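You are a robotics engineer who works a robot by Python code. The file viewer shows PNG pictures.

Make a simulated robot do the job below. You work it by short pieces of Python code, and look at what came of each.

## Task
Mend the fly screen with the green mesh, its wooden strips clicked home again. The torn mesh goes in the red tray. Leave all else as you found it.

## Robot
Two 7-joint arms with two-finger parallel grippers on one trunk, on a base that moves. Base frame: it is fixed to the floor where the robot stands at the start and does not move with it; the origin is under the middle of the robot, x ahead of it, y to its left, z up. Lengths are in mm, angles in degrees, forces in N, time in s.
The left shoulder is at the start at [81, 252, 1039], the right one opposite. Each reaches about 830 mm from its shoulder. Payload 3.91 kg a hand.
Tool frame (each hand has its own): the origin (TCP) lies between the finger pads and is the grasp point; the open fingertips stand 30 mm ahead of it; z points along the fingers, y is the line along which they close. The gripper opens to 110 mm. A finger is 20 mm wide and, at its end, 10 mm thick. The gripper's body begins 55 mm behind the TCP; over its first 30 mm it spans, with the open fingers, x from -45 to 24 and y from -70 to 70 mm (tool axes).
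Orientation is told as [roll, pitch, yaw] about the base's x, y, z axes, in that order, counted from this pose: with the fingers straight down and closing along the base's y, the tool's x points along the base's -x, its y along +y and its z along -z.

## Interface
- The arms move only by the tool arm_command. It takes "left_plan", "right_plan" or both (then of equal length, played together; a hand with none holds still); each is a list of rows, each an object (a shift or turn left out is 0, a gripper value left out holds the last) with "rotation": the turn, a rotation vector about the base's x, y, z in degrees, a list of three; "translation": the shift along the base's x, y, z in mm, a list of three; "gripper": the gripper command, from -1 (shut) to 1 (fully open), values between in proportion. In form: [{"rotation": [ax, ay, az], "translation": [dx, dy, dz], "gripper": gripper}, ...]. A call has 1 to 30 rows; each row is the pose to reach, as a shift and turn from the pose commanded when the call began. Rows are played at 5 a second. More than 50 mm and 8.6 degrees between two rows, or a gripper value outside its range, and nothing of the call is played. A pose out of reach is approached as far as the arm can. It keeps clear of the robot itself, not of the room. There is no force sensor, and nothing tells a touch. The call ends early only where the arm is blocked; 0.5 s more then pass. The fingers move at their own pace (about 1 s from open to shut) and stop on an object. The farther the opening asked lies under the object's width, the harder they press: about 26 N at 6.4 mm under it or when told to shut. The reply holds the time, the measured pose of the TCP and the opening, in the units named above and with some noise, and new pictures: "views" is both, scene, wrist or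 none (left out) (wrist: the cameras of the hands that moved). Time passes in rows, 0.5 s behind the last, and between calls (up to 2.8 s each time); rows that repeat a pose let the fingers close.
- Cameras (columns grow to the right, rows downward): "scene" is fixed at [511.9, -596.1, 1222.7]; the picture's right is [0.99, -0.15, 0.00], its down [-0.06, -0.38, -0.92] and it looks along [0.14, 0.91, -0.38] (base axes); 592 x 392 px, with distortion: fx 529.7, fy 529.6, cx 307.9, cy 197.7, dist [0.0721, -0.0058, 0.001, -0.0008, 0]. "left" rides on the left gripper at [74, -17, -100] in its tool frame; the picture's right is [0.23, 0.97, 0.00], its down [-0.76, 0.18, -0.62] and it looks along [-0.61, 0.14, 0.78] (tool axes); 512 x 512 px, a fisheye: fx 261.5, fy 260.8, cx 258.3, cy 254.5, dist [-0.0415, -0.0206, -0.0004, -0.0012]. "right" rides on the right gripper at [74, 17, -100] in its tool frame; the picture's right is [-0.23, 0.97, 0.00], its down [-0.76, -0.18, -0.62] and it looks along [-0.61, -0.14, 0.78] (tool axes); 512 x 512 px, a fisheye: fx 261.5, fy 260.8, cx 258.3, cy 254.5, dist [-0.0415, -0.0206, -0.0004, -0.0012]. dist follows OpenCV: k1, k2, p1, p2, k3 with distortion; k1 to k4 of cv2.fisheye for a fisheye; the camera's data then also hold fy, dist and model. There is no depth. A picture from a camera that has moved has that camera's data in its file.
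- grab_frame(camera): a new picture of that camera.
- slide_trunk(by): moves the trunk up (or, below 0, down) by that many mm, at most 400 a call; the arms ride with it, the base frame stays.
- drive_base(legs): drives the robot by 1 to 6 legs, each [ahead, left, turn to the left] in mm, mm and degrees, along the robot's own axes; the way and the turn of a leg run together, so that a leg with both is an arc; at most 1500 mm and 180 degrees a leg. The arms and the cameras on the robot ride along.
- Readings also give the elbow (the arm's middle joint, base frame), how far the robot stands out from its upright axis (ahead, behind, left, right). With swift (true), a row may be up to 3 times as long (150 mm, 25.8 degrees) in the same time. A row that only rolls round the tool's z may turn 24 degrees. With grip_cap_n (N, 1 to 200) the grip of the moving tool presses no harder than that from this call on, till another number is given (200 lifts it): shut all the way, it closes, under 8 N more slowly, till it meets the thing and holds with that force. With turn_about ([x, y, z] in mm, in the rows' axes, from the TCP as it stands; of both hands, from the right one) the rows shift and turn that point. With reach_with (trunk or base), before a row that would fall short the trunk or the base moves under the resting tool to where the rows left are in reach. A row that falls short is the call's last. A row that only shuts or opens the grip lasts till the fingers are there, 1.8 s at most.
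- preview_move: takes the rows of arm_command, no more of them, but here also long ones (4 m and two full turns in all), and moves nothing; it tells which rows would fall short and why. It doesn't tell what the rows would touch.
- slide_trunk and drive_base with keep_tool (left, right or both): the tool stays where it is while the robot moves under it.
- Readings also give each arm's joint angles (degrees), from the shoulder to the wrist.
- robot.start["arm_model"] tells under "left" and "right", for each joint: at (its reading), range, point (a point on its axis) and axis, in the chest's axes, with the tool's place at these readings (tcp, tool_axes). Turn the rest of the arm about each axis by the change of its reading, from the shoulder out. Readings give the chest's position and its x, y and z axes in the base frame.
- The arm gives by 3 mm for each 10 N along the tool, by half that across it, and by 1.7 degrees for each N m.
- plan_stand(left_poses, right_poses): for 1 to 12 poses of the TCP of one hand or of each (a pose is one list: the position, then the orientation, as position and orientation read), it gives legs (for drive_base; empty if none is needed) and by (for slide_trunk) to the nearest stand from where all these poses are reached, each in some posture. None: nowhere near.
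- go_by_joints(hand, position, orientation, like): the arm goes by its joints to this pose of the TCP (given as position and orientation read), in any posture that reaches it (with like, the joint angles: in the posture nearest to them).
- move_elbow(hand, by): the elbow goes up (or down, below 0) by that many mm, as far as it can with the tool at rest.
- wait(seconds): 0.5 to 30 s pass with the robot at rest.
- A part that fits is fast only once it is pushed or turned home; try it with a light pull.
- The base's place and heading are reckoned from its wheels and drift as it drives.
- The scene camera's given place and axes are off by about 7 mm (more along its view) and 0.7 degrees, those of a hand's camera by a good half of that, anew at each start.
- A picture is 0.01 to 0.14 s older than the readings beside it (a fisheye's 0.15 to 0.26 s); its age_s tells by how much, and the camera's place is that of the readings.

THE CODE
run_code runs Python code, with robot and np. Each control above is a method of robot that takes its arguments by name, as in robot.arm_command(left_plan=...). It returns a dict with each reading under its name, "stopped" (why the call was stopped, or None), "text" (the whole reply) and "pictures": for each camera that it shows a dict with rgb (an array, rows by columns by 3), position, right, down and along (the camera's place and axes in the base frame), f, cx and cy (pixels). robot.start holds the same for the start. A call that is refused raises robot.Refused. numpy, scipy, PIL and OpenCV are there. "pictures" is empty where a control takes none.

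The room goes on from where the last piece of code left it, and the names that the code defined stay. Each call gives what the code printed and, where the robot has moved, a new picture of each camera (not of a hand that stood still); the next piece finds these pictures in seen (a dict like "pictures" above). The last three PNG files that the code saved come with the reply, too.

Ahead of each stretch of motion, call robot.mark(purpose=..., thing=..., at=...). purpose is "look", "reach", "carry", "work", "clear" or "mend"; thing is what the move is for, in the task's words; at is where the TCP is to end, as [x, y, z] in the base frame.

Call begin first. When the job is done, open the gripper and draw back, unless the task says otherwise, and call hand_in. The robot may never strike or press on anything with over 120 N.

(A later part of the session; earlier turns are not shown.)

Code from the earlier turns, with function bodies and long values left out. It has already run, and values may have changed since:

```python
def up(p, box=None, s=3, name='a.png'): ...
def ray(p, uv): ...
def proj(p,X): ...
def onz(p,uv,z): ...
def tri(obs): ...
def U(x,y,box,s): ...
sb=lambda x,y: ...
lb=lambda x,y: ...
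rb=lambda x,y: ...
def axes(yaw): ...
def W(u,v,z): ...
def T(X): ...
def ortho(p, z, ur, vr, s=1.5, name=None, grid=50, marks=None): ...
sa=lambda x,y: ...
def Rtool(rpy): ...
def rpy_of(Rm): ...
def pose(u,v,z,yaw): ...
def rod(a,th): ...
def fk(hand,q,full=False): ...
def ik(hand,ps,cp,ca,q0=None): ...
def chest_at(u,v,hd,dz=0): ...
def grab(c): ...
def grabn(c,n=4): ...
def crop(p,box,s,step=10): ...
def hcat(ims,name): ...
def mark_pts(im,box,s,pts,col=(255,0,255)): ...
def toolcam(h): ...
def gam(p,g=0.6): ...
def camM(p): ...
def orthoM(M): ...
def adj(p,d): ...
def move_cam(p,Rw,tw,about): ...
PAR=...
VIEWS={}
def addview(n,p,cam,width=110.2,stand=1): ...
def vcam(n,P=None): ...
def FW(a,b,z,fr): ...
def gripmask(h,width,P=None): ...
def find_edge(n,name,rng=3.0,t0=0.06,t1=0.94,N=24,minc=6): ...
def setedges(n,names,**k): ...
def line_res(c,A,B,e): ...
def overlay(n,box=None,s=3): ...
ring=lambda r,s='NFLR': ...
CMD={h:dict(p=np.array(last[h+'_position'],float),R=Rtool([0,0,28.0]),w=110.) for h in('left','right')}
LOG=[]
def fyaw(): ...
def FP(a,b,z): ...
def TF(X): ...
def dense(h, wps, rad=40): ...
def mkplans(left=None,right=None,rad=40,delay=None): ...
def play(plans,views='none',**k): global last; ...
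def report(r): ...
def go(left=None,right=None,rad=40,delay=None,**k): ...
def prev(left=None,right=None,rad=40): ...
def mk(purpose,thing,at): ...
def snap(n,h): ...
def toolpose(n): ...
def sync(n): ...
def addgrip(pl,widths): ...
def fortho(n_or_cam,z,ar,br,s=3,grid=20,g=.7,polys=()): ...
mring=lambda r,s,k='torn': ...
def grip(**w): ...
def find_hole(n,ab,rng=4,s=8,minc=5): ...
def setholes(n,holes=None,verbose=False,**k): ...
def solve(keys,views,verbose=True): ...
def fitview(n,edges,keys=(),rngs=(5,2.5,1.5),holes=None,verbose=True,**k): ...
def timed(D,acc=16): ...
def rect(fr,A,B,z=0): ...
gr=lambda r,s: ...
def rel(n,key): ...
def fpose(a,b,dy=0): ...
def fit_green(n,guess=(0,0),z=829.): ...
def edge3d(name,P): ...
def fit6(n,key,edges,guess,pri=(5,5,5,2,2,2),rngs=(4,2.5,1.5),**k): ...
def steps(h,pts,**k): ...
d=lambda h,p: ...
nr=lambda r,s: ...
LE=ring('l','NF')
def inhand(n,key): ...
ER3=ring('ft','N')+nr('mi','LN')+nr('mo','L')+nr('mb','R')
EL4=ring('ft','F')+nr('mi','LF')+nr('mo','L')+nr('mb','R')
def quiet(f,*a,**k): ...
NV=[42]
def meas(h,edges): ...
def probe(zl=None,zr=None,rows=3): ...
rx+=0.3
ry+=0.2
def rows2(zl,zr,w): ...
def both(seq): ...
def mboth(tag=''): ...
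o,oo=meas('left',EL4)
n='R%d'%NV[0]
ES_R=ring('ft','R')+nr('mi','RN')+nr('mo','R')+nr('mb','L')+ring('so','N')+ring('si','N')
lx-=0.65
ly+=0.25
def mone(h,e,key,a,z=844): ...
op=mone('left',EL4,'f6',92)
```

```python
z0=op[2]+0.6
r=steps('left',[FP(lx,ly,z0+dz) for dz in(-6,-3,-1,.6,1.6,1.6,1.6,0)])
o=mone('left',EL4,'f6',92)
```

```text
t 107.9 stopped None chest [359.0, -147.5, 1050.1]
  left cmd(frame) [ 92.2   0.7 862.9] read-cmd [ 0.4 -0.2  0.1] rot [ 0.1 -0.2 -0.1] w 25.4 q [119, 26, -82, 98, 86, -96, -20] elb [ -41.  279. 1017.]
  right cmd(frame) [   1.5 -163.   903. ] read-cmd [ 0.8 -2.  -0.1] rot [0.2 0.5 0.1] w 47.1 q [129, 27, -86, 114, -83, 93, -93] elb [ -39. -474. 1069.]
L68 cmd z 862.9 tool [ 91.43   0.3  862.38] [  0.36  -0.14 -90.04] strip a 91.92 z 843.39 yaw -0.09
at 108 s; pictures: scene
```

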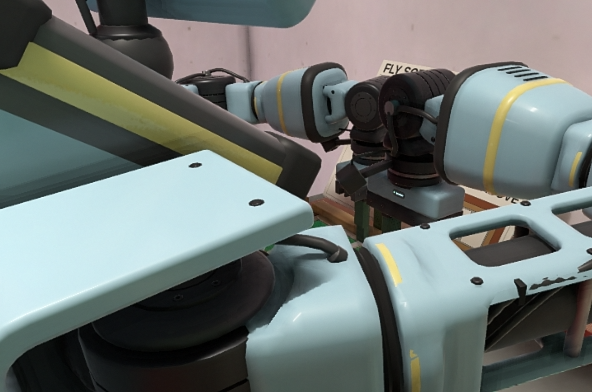

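```python
mk('clear','far long wooden strip',FP(92,0,905))
r=grip(left=38); o=mone('left',EL4,'f6',92)
mk('reach','left short wooden strip',FP(1,164,876))
r=go(left=[(FP(lx,ly,914),None,44,22),(FP(80,110,920),fyaw()-47,48),(FP(8,163,918),fyaw()-3,48),(FP(1.5,164.3,903),fyaw(),48,16)],rad=20)
ES_R=[('ft','R')]+nr('mi','RN')+nr('mo','R')+nr('mb','L')+ring('so','NF')+ring('si','NF')
ES_R=nr('mi','RN')+nr('mo','R')+nr('mb','L')+ring('so','NF')+ring('si','NF')
ES_L=nr('mi','LN')+nr('mo','L')+nr('mb','R')+ring('so','NF')+ring('si','NF')
SE=ring('s','LRNF')
def mshort(h,guess,edges=SE,pri=(3,3,.4,.05,.05,1),holes=True):
    n=h[0].upper()+str(NV[0]); NV[0]+=1; snap(n,h); sg=1 if h=='left' else -1
    quiet(fitview,n,ES_L if h=='left' else ES_R,holes=[(-50,sg*132),(50,sg*132)] if holes else None,verbose=False)
    fit6(n,'s'+h,edges,list(guess)+[0,0,0],pri=pri,rngs=(4,2.5,1.5)); inhand(n,'s'+h); return n
nl=mshort('left',(1,164.2,853.7)); nrr=mshort('right',(1.4,-162.8,853.7))
hcat([overlay(nl,(130,0,380,320),3),overlay(nrr,(130,0,380,320),3)],'a.png')
```

```text
t 108.5 stopped None chest [358.9, -147.6, 1050.2]
  left cmd(frame) [ 92.2   0.7 862.9] read-cmd [ 0.9 -0.2  0.6] rot [ 0.2  0.4 -0.1] w 38.3 q [119, 26, -82, 97, 87, -97, -20] elb [ -37.  277. 1020.]
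  right cmd(frame) [   1.5 -163.   903. ] read-cmd [ 0.7 -2.1 -0.2] rot [0.2 0.5 0.1] w 47.1 q [129, 27, -86, 114, -83, 93, -93] elb [ -39. -474. 1069.]
L69 cmd z 862.9 tool [ 91.83   0.13 862.86] [ -0.05   0.14 -90.05] strip a 91.99 z 842.94 yaw -0.10
t 112.2 stopped None chest [358.9, -148.3, 1051.4]
  left cmd(frame) [  1.5 164.3 903. ] read-cmd [ 0.  -1.5  0.4] rot [-0.   0.1  0.1] w 48.0 q [121, 59, -77, 124, 95, -100, 66] elb [-148.  425. 1035.]
  right cmd(frame) [   1.5 -163.   903. ] read-cmd [ 0.7 -2.2 -0.2] rot [0.2 0.5 0.1] w 47.1 q [129, 27, -86, 114, -83, 93, -93] elb [ -39. -474. 1069.]
L70 miL+0.1/0.1 miN+0.1/0.1 moL-0.4/0.3 mbR-0.1/0.2 soN-0.2/0.2 soF-0.2/0.1 siN+0.2/0.2 siF+0.2/0.1 sL-0.3/0.4 sR+0.2/0.2 sN-0.0/0.2 h(-50, 132)[0.6 0.4]
sleft [  1.62 163.7  853.89   0.    -0.     0.08] +- [0.17 0.15 0.38 0.05 0.05 0.14]
L70 tool (array([  0.78, 161.64, 902.97]), array([ 0.06, -0.  ,  0.04]))
L70 sleft in hand [  0.84   2.01 -49.09] [-0.06  0.    0.04]
R71 miR-0.2/0.1 miN+0.1/0.3 moR+0.1/0.2 mbL-0.3/0.2 soN-0.1/0.2 soF-0.2/0.1 siN+0.3/0.1 siF+0.0/0.1 sL-0.0/0.2 sR+0.2/0.4 sN-0.0/0.2 h(-50, -132)[0.3 0.2]
sright [   1.57 -163.05  853.77   -0.     -0.     -0.04] +- [0.17 0.14 0.38 0.05 0.05 0.15]
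R71 tool (array([   0.65, -165.18,  902.74]), array([ 0.39,  0.2 , -0.05]))
R71 sright in hand [  1.09   1.79 -48.98] [-0.39 -0.2   0.01]
at 112 s; pictures: scene, left, a.png
```

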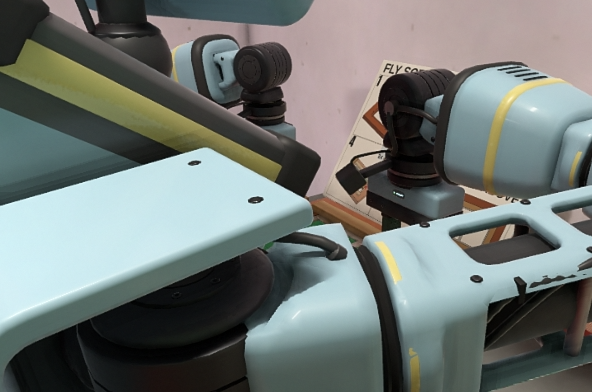

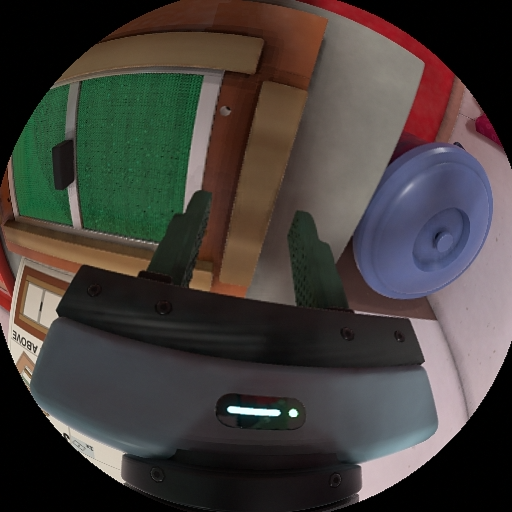

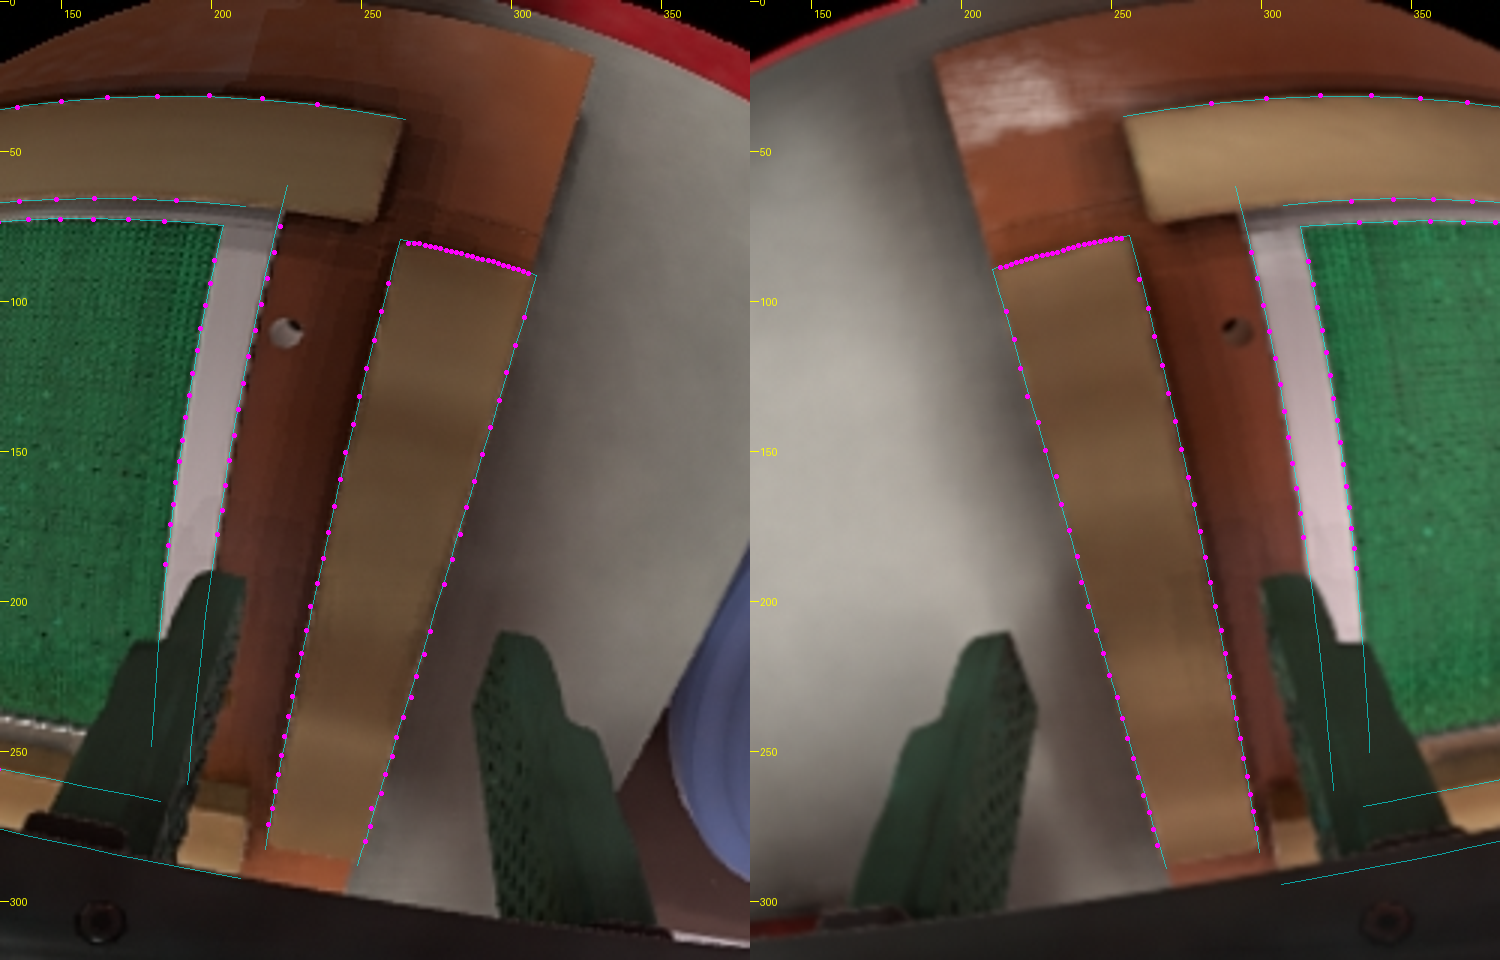

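```python
def tool_to_obj(n,key):
    p,Rm=toolpose(n); q=PAR[key]; return Rm.T@(FP(*q[:3])-p)
for h,n6,n3,sg in(('left','L6','L3',1),('right','R6','R3',-1)):
    zt=rel(n6,'frame')[0]; quiet(fit6,n6,'s0',ring('s','LRN'),[zt[0],zt[1],zt[2]-18,0,0,0],pri=(3,3,.3,.05,.05,1)); v=tool_to_obj(n6,'s0'); p,Rm=toolpose(n3); print(h,'strip at home by this measure',TF(p+Rm@v))
sync(nl); sync(nrr)
mk('reach','short wooden strips',FP(1.6,-163,875))
pl=mkplans([(FP(1.6,163.4,875),fyaw(),38,14)],[(FP(1.6,-163.05,875),fyaw(),38,14)])
r=play(addgrip(pl,{'left':0,'right':0}))
nl=mshort('left',(1.6,163.7,853.7),ring('s','LRN')); nrr=mshort('right',(1.6,-163,853.7),ring('s','LRN'))
```

```text
left strip at home by this measure [  0.13 132.03 843.94]
right strip at home by this measure [   0.06 -132.66  843.1 ]
t 113.8 stopped None chest [358.9, -148.3, 1051.4]
  left cmd(frame) [  1.6 163.4 875. ] read-cmd [-1.3  0.5  0.9] rot [-0.1  0.2  0.1] w 24.7 q [118, 59, -78, 124, 91, -97, 65] elb [-155.  426. 1028.]
  right cmd(frame) [   1.6 -163.1  875. ] read-cmd [ 0.3 -1.5 -0.3] rot [ 0.  -0.1  0.4] w 24.9 q [126, 27, -88, 115, -87, 91, -92] elb [ -41. -469. 1054.]
L72 miL-0.1/0.1 miN-0.0/0.1 moL-0.1/0.4 mbR+0.0/0.4 soN-0.1/0.1 soF-0.2/0.1 siN+0.1/0.2 siF+0.2/0.1 sL-0.1/0.4 sR+0.0/0.1 sN-0.0/0.1 h(-50, 132)[ 0.3 -0. ]
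sleft [  1.76 164.37 853.82   0.     0.    -0.02] +- [0.14 0.17 0.35 0.05 0.05 0.17]
L72 tool (array([  0.48, 164.03, 875.16]), array([0.18, 0.03, 0.17]))
L72 sleft in hand [  1.29   0.28 -21.34] [-0.17 -0.03 -0.19]
R73 miR-0.2/0.1 miN-0.1/0.2 moR+0.1/0.4 mbL-0.3/0.4 soN-0.1/0.2 soF-0.1/0.1 siN+0.4/0.1 siF-0.0/0.0 sL-0.1/0.3 sR+0.1/0.2 sN-0.0/0.2 h(-50, -132)[0.4 0.5]
sright [   1.53 -163.22  853.78   -0.     -0.     -0.25] +- [0.15 0.17 0.36 0.05 0.05 0.16]
R73 tool (array([   0.83, -163.  ,  875.4 ]), array([ 0.07, -0.23,  0.01]))
R73 sright in hand [  0.61  -0.25 -21.63] [-0.07  0.23 -0.26]
at 114 s; pictures: scene, right, left
```

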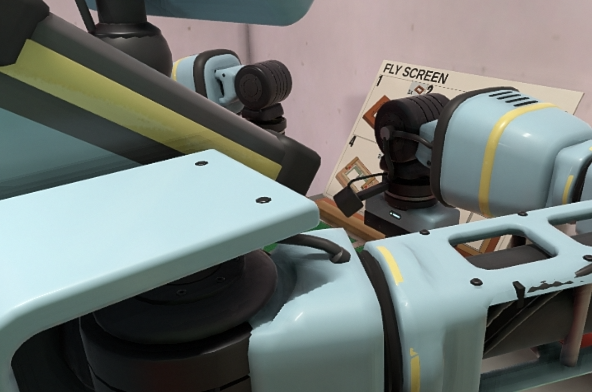

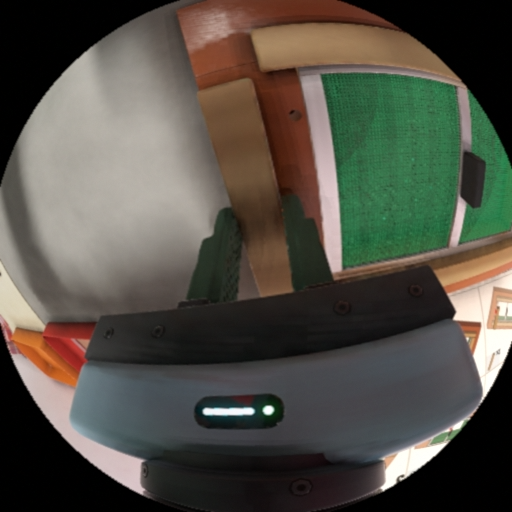

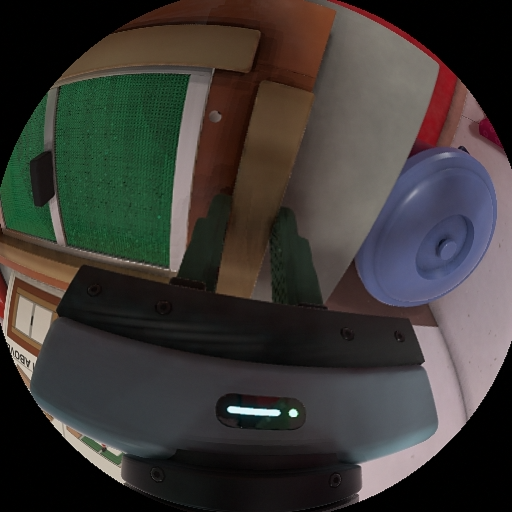

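```python
import inspect
for h in ['left','right']:
    print(h, CMD[h], TF(CMD[h]['p']) if isinstance(CMD[h],dict) else None)
print(PAR['sleft'],PAR['sright'], fyaw())
```

```text
left {'p': array([562.56, 252.92, 875.  ]), 'R': array([[-0.88, -0.47, -0.  ],
       [-0.47,  0.88,  0.  ],
       [ 0.  ,  0.  , -1.  ]]), 'w': 0.0} [  1.6 163.4 875. ]
right {'p': array([715.4 , -35.54, 875.  ]), 'R': array([[-0.88, -0.47,  0.  ],
       [-0.47,  0.88, -0.  ],
       [-0.  , -0.  , -1.  ]]), 'w': 0.0} [   1.6  -163.05  875.  ]
[  1.76 164.37 853.82   0.     0.    -0.02] [   1.53 -163.22  853.78   -0.     -0.     -0.25] 27.91665404192633
at 114 s; pictures: none, as the robot has not moved
```

```python
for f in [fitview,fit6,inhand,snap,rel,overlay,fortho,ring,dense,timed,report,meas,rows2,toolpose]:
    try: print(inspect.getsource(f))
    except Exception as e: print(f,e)
hcat([VIEWS['L72']['rgb'],VIEWS['R73']['rgb']],'a.png')
```

```text
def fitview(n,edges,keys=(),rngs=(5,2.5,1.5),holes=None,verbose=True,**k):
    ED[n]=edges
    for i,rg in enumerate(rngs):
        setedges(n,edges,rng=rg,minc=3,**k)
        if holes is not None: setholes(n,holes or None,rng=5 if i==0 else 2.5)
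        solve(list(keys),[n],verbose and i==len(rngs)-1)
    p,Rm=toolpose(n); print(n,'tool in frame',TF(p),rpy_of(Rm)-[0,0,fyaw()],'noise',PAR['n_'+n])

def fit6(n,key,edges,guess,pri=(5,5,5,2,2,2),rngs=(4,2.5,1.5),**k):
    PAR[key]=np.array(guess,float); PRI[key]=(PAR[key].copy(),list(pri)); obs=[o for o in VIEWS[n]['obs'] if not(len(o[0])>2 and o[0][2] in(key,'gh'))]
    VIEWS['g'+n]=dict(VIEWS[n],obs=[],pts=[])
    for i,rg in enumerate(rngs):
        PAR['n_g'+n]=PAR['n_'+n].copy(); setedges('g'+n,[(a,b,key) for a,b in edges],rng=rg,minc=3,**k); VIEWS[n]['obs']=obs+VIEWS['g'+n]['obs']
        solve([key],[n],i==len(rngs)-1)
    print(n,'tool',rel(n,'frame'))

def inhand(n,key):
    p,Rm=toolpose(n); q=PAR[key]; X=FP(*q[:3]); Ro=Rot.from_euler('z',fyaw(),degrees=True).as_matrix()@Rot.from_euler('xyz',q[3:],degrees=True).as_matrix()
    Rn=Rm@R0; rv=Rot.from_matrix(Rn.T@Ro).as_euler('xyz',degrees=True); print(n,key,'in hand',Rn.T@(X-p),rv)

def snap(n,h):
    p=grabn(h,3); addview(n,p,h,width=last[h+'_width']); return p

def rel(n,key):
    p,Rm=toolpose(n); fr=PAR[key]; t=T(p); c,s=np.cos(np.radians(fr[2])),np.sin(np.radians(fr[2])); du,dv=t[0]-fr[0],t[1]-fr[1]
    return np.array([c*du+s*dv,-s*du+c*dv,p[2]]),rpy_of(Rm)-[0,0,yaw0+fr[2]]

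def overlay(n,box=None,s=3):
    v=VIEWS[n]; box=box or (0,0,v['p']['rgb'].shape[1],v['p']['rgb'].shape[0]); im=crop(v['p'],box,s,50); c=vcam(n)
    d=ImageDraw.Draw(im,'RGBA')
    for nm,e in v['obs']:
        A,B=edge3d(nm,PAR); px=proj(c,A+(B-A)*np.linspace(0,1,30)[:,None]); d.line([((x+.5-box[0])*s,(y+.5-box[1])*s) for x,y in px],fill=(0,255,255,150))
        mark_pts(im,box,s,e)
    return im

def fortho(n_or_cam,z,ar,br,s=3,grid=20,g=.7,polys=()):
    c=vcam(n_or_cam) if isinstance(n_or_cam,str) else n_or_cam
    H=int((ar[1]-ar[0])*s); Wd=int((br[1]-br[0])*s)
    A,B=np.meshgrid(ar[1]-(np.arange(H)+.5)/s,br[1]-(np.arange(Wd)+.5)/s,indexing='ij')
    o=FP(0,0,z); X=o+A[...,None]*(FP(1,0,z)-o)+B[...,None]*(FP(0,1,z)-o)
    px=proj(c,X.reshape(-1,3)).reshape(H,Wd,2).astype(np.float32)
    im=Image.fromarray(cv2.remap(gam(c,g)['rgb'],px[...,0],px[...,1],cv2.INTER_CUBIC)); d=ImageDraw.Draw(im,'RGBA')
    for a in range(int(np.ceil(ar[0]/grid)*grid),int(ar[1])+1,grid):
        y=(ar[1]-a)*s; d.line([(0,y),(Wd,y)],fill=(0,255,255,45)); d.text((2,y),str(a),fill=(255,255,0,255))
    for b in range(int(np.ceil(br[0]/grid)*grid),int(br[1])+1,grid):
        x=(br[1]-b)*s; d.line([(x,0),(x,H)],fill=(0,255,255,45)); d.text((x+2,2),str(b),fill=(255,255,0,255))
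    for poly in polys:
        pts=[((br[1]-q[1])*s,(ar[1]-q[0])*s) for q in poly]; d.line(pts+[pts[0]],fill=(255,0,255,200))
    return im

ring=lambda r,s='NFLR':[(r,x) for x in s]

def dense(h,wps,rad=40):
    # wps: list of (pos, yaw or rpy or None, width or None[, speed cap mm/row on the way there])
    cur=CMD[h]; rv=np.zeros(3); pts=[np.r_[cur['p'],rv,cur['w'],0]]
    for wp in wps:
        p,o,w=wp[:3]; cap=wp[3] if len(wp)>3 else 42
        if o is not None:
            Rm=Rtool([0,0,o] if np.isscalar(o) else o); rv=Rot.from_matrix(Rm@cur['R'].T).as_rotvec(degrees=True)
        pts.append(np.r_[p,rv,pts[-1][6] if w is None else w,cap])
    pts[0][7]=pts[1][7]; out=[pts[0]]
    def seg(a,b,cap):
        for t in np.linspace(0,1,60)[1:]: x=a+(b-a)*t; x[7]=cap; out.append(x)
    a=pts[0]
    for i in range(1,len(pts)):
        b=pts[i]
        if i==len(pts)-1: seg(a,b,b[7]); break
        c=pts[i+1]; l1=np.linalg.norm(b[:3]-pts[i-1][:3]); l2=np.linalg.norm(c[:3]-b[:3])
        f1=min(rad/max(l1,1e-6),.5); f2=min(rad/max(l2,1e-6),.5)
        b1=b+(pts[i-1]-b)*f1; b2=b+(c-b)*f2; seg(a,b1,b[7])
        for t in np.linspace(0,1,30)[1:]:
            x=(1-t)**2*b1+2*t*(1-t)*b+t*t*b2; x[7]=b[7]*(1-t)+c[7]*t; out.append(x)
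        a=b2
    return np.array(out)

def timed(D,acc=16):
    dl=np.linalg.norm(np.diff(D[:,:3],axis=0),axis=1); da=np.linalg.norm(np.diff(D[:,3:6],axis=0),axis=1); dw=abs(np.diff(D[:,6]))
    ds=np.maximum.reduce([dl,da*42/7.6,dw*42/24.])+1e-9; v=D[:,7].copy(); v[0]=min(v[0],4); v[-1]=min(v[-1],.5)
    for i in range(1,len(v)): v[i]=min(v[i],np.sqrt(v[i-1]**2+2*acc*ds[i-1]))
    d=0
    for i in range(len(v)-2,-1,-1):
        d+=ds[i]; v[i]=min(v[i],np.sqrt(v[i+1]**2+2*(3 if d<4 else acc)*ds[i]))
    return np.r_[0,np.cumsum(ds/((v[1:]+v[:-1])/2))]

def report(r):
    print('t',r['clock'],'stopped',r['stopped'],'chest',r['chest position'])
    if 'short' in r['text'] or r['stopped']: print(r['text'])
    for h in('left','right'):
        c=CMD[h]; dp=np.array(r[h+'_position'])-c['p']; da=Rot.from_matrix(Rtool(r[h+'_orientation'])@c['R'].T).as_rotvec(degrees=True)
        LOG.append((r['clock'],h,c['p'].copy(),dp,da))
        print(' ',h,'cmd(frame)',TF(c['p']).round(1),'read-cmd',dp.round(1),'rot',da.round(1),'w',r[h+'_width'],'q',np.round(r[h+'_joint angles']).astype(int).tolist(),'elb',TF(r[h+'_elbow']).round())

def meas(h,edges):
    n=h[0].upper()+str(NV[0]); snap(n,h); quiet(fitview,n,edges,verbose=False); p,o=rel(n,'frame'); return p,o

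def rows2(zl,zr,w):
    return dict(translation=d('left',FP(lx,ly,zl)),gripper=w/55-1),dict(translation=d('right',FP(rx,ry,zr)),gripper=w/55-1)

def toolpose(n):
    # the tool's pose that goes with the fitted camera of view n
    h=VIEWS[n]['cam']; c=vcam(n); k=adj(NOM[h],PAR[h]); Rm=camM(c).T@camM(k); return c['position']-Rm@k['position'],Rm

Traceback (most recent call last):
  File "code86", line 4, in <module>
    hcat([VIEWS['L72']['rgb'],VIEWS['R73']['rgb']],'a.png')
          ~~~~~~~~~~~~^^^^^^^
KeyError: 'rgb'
at 114 s; pictures: none, as the robot has not moved
```

```python
print(SE, ES_L, ES_R)
hcat([overlay('L72',s=2),overlay('R73',s=2)],'a.png')
for e in LOG[-14:]: print(e[0],e[1],TF(e[2]).round(1),e[3].round(1),e[4].round(1))
```

```text
[('s', 'L'), ('s', 'R'), ('s', 'N'), ('s', 'F')] [('mi', 'L', 'new'), ('mi', 'N', 'new'), ('mo', 'L', 'new'), ('mb', 'R', 'new'), ('so', 'N'), ('so', 'F'), ('si', 'N'), ('si', 'F')] [('mi', 'R', 'new'), ('mi', 'N', 'new'), ('mo', 'R', 'new'), ('mb', 'L', 'new'), ('so', 'N'), ('so', 'F'), ('si', 'N'), ('si', 'F')]
100.3 left [ 92.4   1.  882. ] [-1.6 -0.8 -0.8] [ 0.1 -0.  -0.2]
100.3 right [-91.8   0.8 863.8] [ 0.  -2.2  0.1] [ 0.4 -0.2 -0. ]
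104.2 left [ 92.9   0.5 876. ] [-0.8 -1.5 -1.9] [ 0.1 -0.  -0.2]
104.2 right [   1.5 -163.   903. ] [ 0.2 -3.  -1.2] [0.2 0.5 0.2]
106.2 left [ 92.2   0.7 853.5] [ 0.4 -0.2  9.5] [ 0.2 -0.3 -0.1]
106.2 right [   1.5 -163.   903. ] [ 0.  -3.   0.2] [0.2 0.5 0.1]
107.9 left [ 92.2   0.7 862.9] [ 0.4 -0.2  0.1] [ 0.1 -0.2 -0.1]
107.9 right [   1.5 -163.   903. ] [ 0.8 -2.  -0.1] [0.2 0.5 0.1]
108.5 left [ 92.2   0.7 862.9] [ 0.9 -0.2  0.6] [ 0.2  0.4 -0.1]
108.5 right [   1.5 -163.   903. ] [ 0.7 -2.1 -0.2] [0.2 0.5 0.1]
112.2 left [  1.5 164.3 903. ] [ 0.  -1.5  0.4] [-0.   0.1  0.1]
112.2 right [   1.5 -163.   903. ] [ 0.7 -2.2 -0.2] [0.2 0.5 0.1]
113.8 left [  1.6 163.4 875. ] [-1.3  0.5  0.9] [-0.1  0.2  0.1]
113.8 right [   1.6 -163.1  875. ] [ 0.3 -1.5 -0.3] [ 0.  -0.1  0.4]
at 114 s; pictures: none, as the robot has not moved
```

View /tmp/a.png

```text
The path /tmp/a.png does not exist. Please provide a valid path.
```

```python
import os; print(os.getcwd(), os.listdir('.')[:20])
hcat([overlay('L72',s=2),overlay('R73',s=2)],'b.png')
```

```text
/workdir/runs/start0 ['now.json', '.link', '.new', 'a.png', '.mark', 'c.png', '.shown', 'printed.txt', 'pics', 'b.png']
at 114 s; pictures: none, as the robot has not moved
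```

View /workdir/runs/start0/b.png

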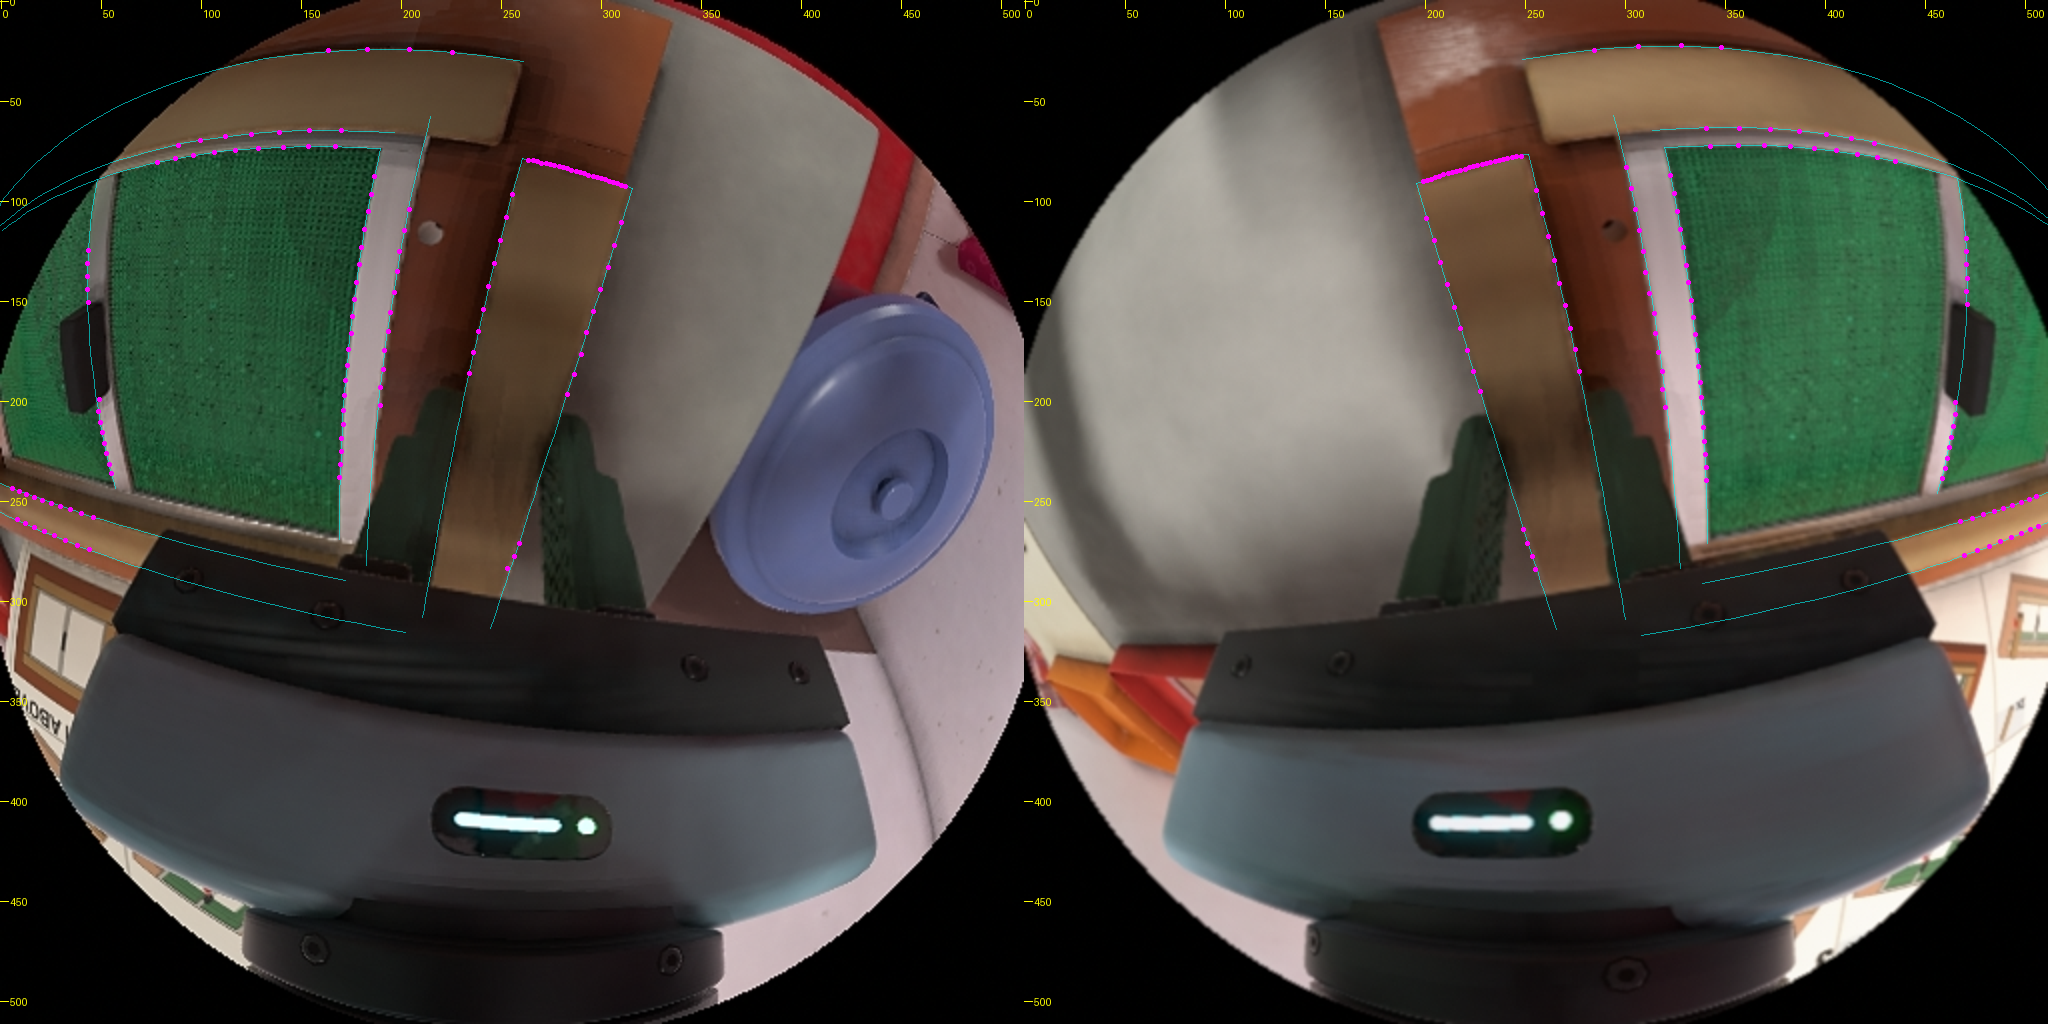

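```python
mk('carry','short wooden strips',FP(-1.3,131.7,865.6))
yw=fyaw()
r=go(left=[(FP(1.6,163.4,887),yw,None,14),(FP(-0.7,131.4,887),yw,None,18),(FP(-0.7,131.4,882),yw,None,5)],
     right=[(FP(1.6,-163.05,887),yw,None,14),(FP(-0.2,-131.8,887),yw+.2,None,18),(FP(-0.2,-131.8,882),yw+.2,None,5)],rad=6)
nl=mshort('left',(0,132,860.7),edges=ring('s','LRN'))
nrr=mshort('right',(0,-132,860.5),edges=ring('s','LRN'))
print(PAR['sleft'],PAR['sright'])
hcat([overlay(nl,(100,0,400,320),3),overlay(nrr,(112,0,412,320),3)],'a.png')
```

```text
t 115.2 stopped None chest [359.0, -148.3, 1051.2]
  left cmd(frame) [ -0.7 131.4 882. ] read-cmd [-0.3  0.3  0.7] rot [-0.1  0.2  0.1] w 24.7 q [120, 54, -80, 125, 93, -98, 71] elb [-133.  409. 1032.]
  right cmd(frame) [  -0.2 -131.8  882. ] read-cmd [ 0.   0.6 -0.9] rot [ 0.1 -0.   0.1] w 24.9 q [127, 21, -88, 111, -86, 92, -90] elb [ -25. -440. 1058.]
L74 miL+0.0/0.2 miN+0.1/0.3 mbR-0.0/0.2 soN-0.2/0.2 soF-0.7/0.3 siN-0.0/0.1 siF+0.3/0.1 sL+0.1/0.2 sR-0.1/0.2 sN+0.0/0.4
sleft [ -1.15 132.48 860.58  -0.    -0.     0.03] +- [0.14 0.17 0.35 0.05 0.05 0.16]
L74 tool (array([ -2.33, 131.94, 882.15]), array([0.2 , 0.12, 0.19]))
L74 sleft in hand [  1.22   0.45 -21.57] [-0.2  -0.12 -0.16]
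R75 miR+0.0/0.1 miN+0.0/0.2 mbL-0.1/0.2 soN-0.1/0.2 soF-0.0/0.1 siN+0.2/0.1 siF-0.0/0.1 sL+0.2/0.6 sR-0.1/0.2 sN-0.1/0.3
sright [  -0.37 -131.88  860.36    0.     -0.     -0.09] +- [0.15 0.17 0.36 0.05 0.05 0.16]
R75 tool (array([  -1.09, -131.32,  882.82]), array([ 0.04, -0.24, -0.07]))
R75 sright in hand [  0.63  -0.58 -22.47] [-0.04  0.24 -0.02]
[ -1.15 132.48 860.58  -0.    -0.     0.03] [  -0.37 -131.88  860.36    0.     -0.     -0.09]
at 115 s; pictures: scene, right, left, a.png
```

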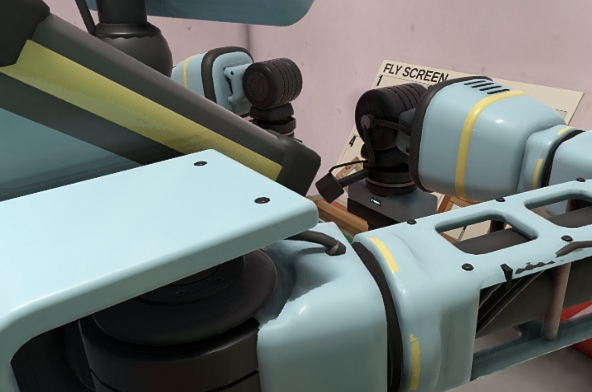

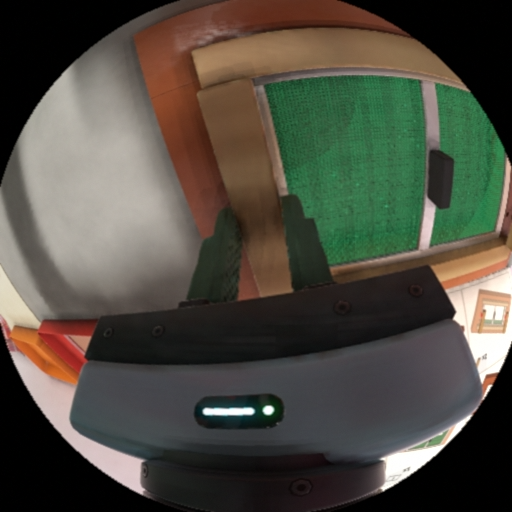

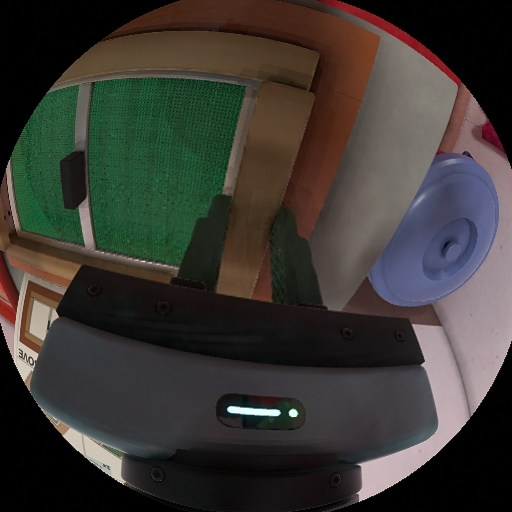

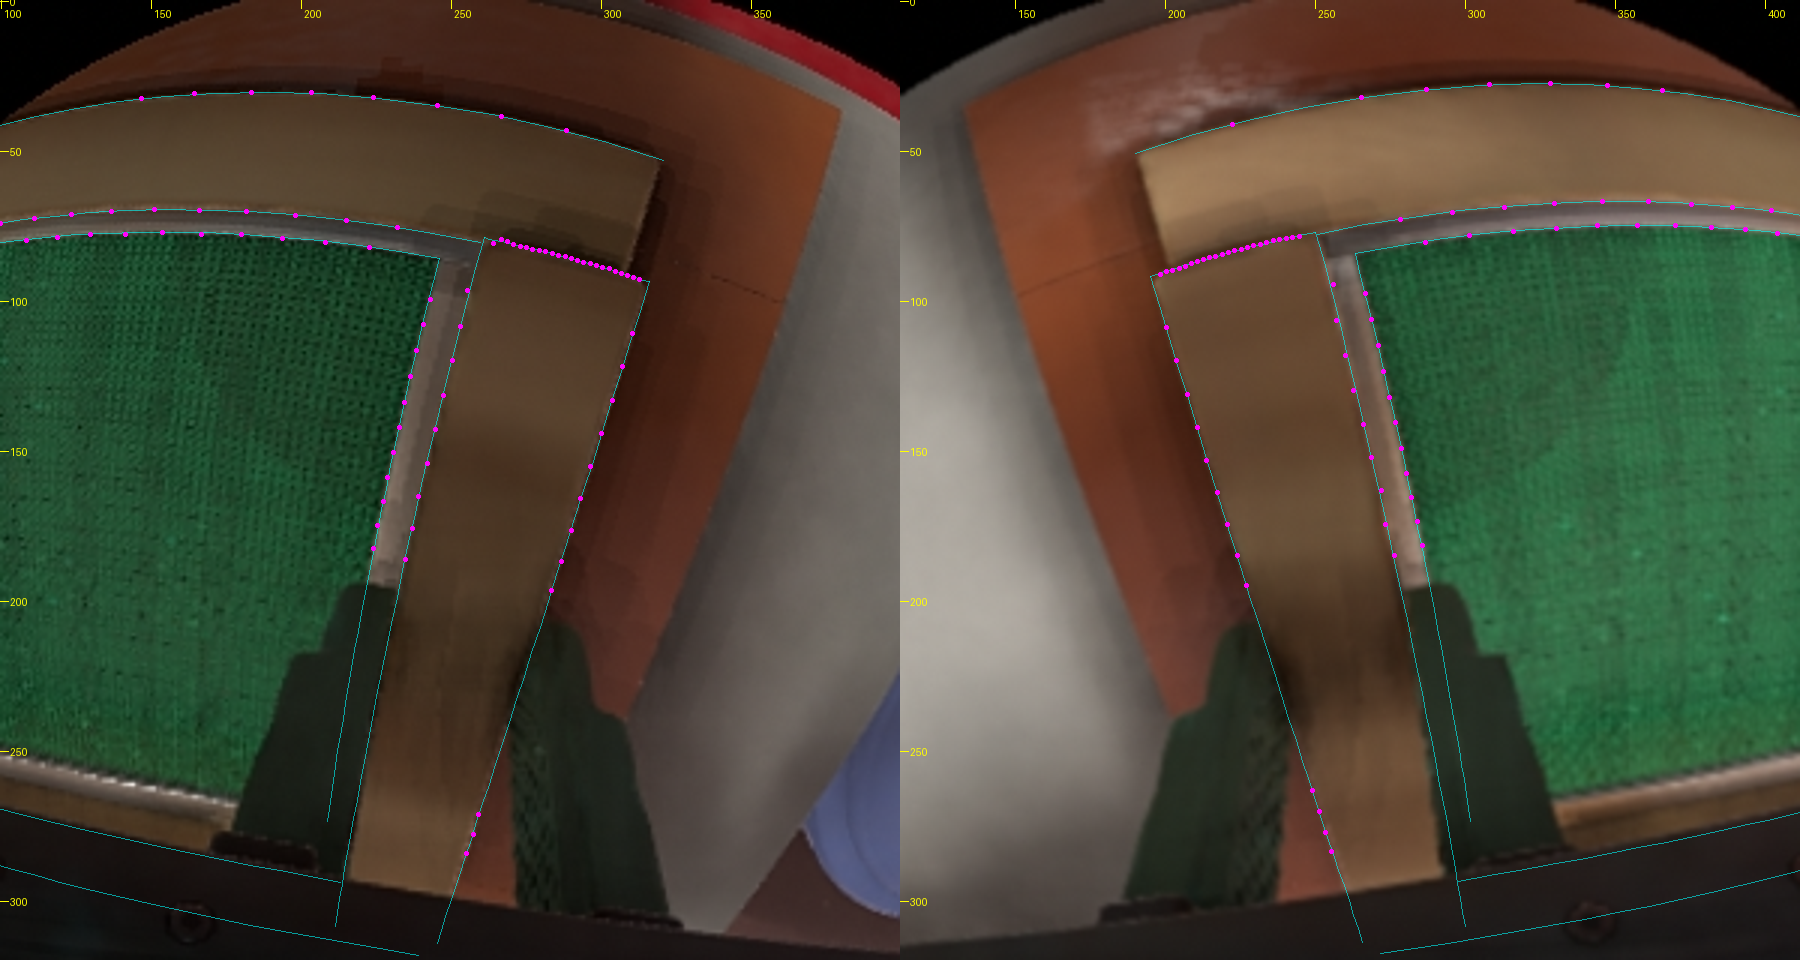

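```python
nl=mshort('left',(-1,132.3,860.6),edges=ring('s','LRN'))
nrr=mshort('right',(-.3,-132,860.6),edges=ring('s','LRN'))
print(PAR['sleft'],PAR['sright'])
```

```text
L76 miL+0.0/0.1 miN+0.2/0.3 mbR-0.0/0.2 soN-0.2/0.2 soF-0.7/0.3 siN-0.0/0.1 siF+0.3/0.1 sL+0.0/0.1 sR-0.1/0.2 sN+0.0/0.4
sleft [ -1.16 132.48 860.5   -0.    -0.     0.04] +- [0.14 0.17 0.35 0.05 0.05 0.16]
L76 tool (array([ -2.33, 131.95, 882.13]), array([0.2 , 0.12, 0.19]))
L76 sleft in hand [  1.22   0.46 -21.62] [-0.2  -0.12 -0.15]
R77 miR-0.0/0.1 miN+0.0/0.2 mbL-0.1/0.2 soN-0.1/0.2 soF-0.0/0.1 siN+0.2/0.1 siF+0.0/0.1 sL+0.2/0.7 sR-0.1/0.2 sN-0.1/0.3
sright [  -0.37 -131.86  860.44    0.     -0.     -0.08] +- [0.15 0.17 0.36 0.05 0.05 0.17]
R77 tool (array([  -1.09, -131.32,  882.83]), array([ 0.04, -0.24, -0.07]))
R77 sright in hand [  0.63  -0.56 -22.39] [-0.04  0.24 -0.01]
[ -1.16 132.48 860.5   -0.    -0.     0.04] [  -0.37 -131.86  860.44    0.     -0.     -0.08]
at 115 s; pictures: none, as the robot has not moved
```

```python
lx,ly,rx,ry=0.5,131.1,0.2,-131.95
r=both([(881.6,881.4,0),(881.2,880.8,0),(880.4,880,0),(878.5,878,0),(876.6,876.2,0),(876.6,876.2,0)])
nl=mshort('left',(0,132.2,855.2),edges=ring('s','LRN'))
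nrr=mshort('right',(0,-132,855.2),edges=ring('s','LRN'))
hcat([overlay(nl,(100,0,400,320),3),overlay(nrr,(112,0,412,320),3)],'a.png')
```

```text
t 116.5 stopped None chest [359.0, -148.2, 1051.2]
  left cmd(frame) [  0.5 131.1 876.6] read-cmd [-0.8  0.9  0.3] rot [-0.1  0.2  0.1] w 24.7 q [119, 54, -80, 124, 92, -97, 70] elb [-130.  409. 1029.]
  right cmd(frame) [   0.2 -131.9  876.2] read-cmd [0.5 0.8 0.1] rot [ 0.1 -0.   0.2] w 24.9 q [126, 21, -88, 111, -87, 92, -90] elb [ -26. -437. 1056.]
L78 miL-0.1/0.2 miN-0.0/0.2 mbR-0.1/0.3 soN-0.2/0.2 soF-0.5/0.3 siN+0.1/0.1 siF+0.4/0.2 sL-0.0/0.1 sR+0.0/0.4 sN+0.1/0.5
sleft [  0.05 132.41 855.22   0.    -0.     0.03] +- [0.14 0.17 0.36 0.05 0.05 0.16]
L78 tool (array([  0.  , 131.78, 877.77]), array([0.02, 0.1 , 0.21]))
L78 sleft in hand [  0.09   0.62 -22.56] [-0.02 -0.1  -0.17]
R79 miR-0.0/0.2 miN-0.1/0.3 mbL-0.1/0.2 soN-0.1/0.2 soF-0.1/0.1 siN+0.2/0.1 siF+0.0/0.1 sL+0.2/0.2 sR-0.2/0.2 sN-0.0/0.3
sright [  -1.92 -132.17  854.85    0.     -0.     -0.05] +- [0.14 0.16 0.36 0.05 0.05 0.15]
R79 tool (array([  -0.22, -131.47,  877.7 ]), array([ 0.05, -0.19, -0.08]))
R79 sright in hand [ -1.77  -0.73 -22.84] [-0.05  0.19  0.03]
at 117 s; pictures: scene, right, left, a.png
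```

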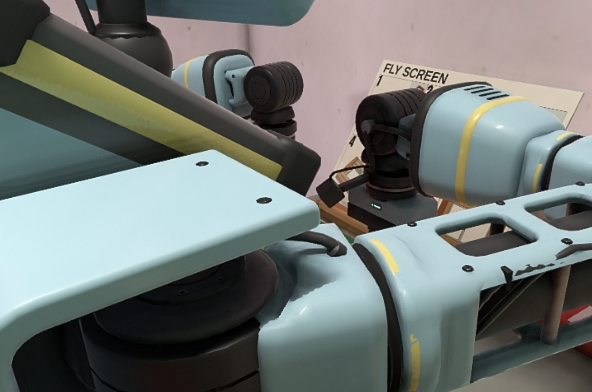

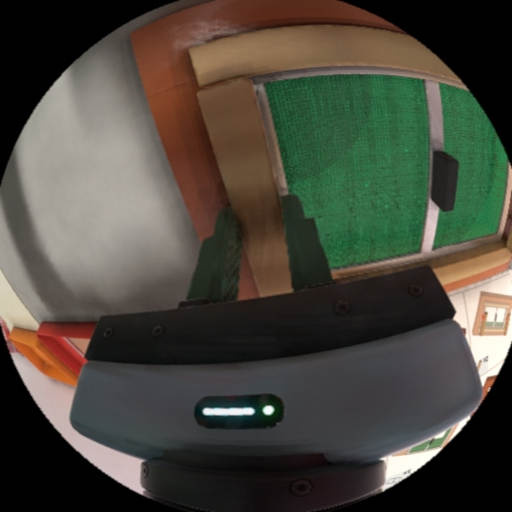

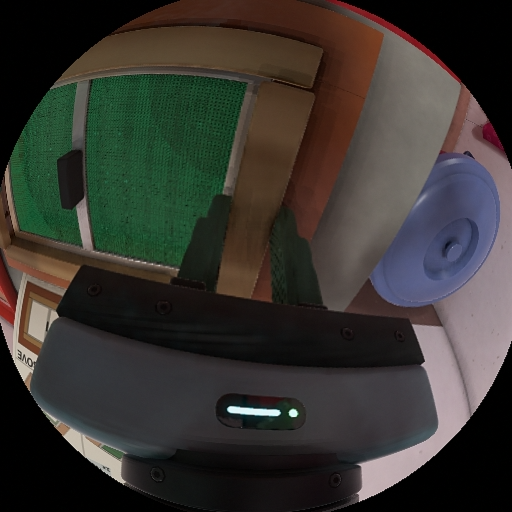

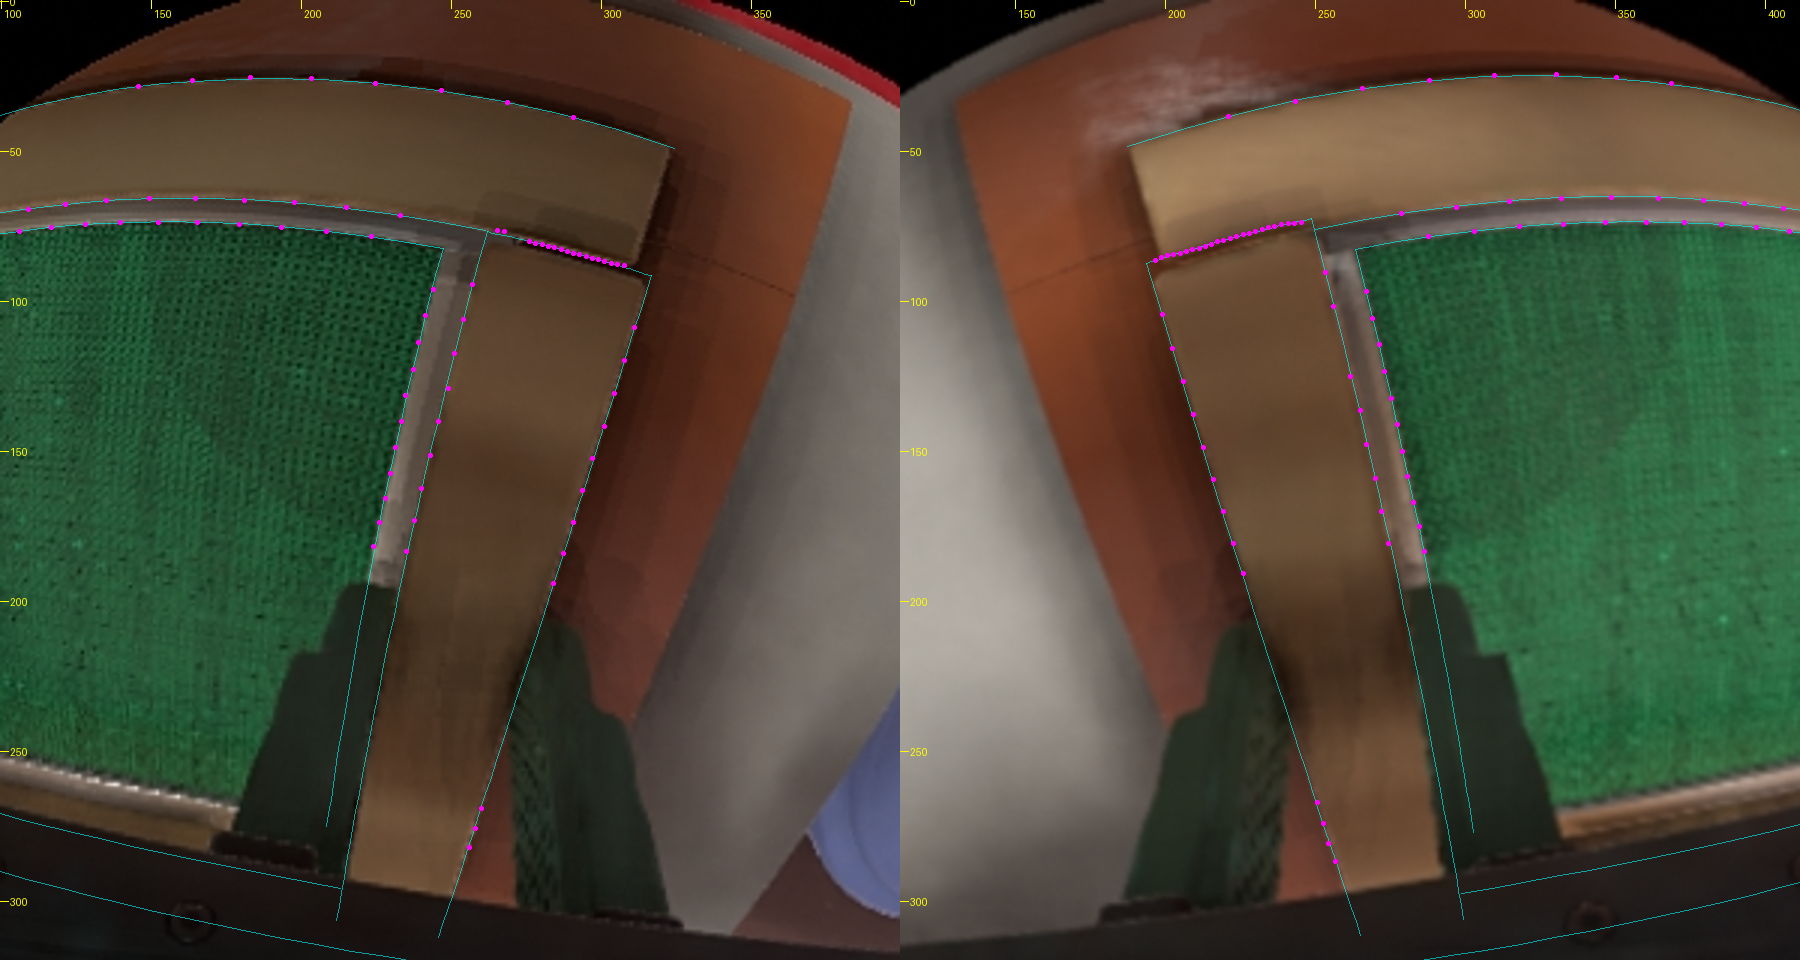

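```python
nl=mshort('left',(1.2,132.3,855.6),edges=ring('s','LR'),pri=(.01,3,.4,.05,.05,1))
nrr=mshort('right',(.4,-132,855.4),edges=ring('s','LR'),pri=(.01,3,.4,.05,.05,1))
hcat([crop(gam(VIEWS[n]['p'],.7),(245,55,335,125),10) for n in('L76',nl)],'a.png')
hcat([crop(gam(VIEWS[n]['p'],.7),(180,55,270,125),10) for n in('R77',nrr)],'b.png')
```

```text
L80 miL-0.1/0.2 miN+0.0/0.2 mbR-0.1/0.3 soN-0.2/0.2 soF-0.3/0.3 siN+0.1/0.1 siF+0.4/0.2 sL+0.0/0.2 sR-0.0/0.2
sleft [  1.2  132.3  855.57  -0.    -0.    -0.01] +- [0.01 0.17 0.35 0.05 0.05 0.16]
L80 tool (array([  0.01, 131.76, 877.8 ]), array([0.03, 0.11, 0.2 ]))
L80 sleft in hand [  1.23   0.52 -22.22] [-0.03 -0.11 -0.21]
R81 miR-0.0/0.2 miN-0.1/0.2 mbL-0.0/0.2 soN-0.1/0.2 soF-0.1/0.1 siN+0.2/0.1 siF+0.0/0.1 sL+0.3/0.7 sR-0.1/0.2
sright [   0.4  -132.05  855.24    0.     -0.     -0.2 ] +- [0.01 0.17 0.37 0.05 0.05 0.16]
R81 tool (array([  -0.24, -131.48,  877.58]), array([ 0.08, -0.2 , -0.08]))
R81 sright in hand [  0.57  -0.6  -22.34] [-0.08  0.2  -0.12]
at 117 s; pictures: a.png, b.png
```

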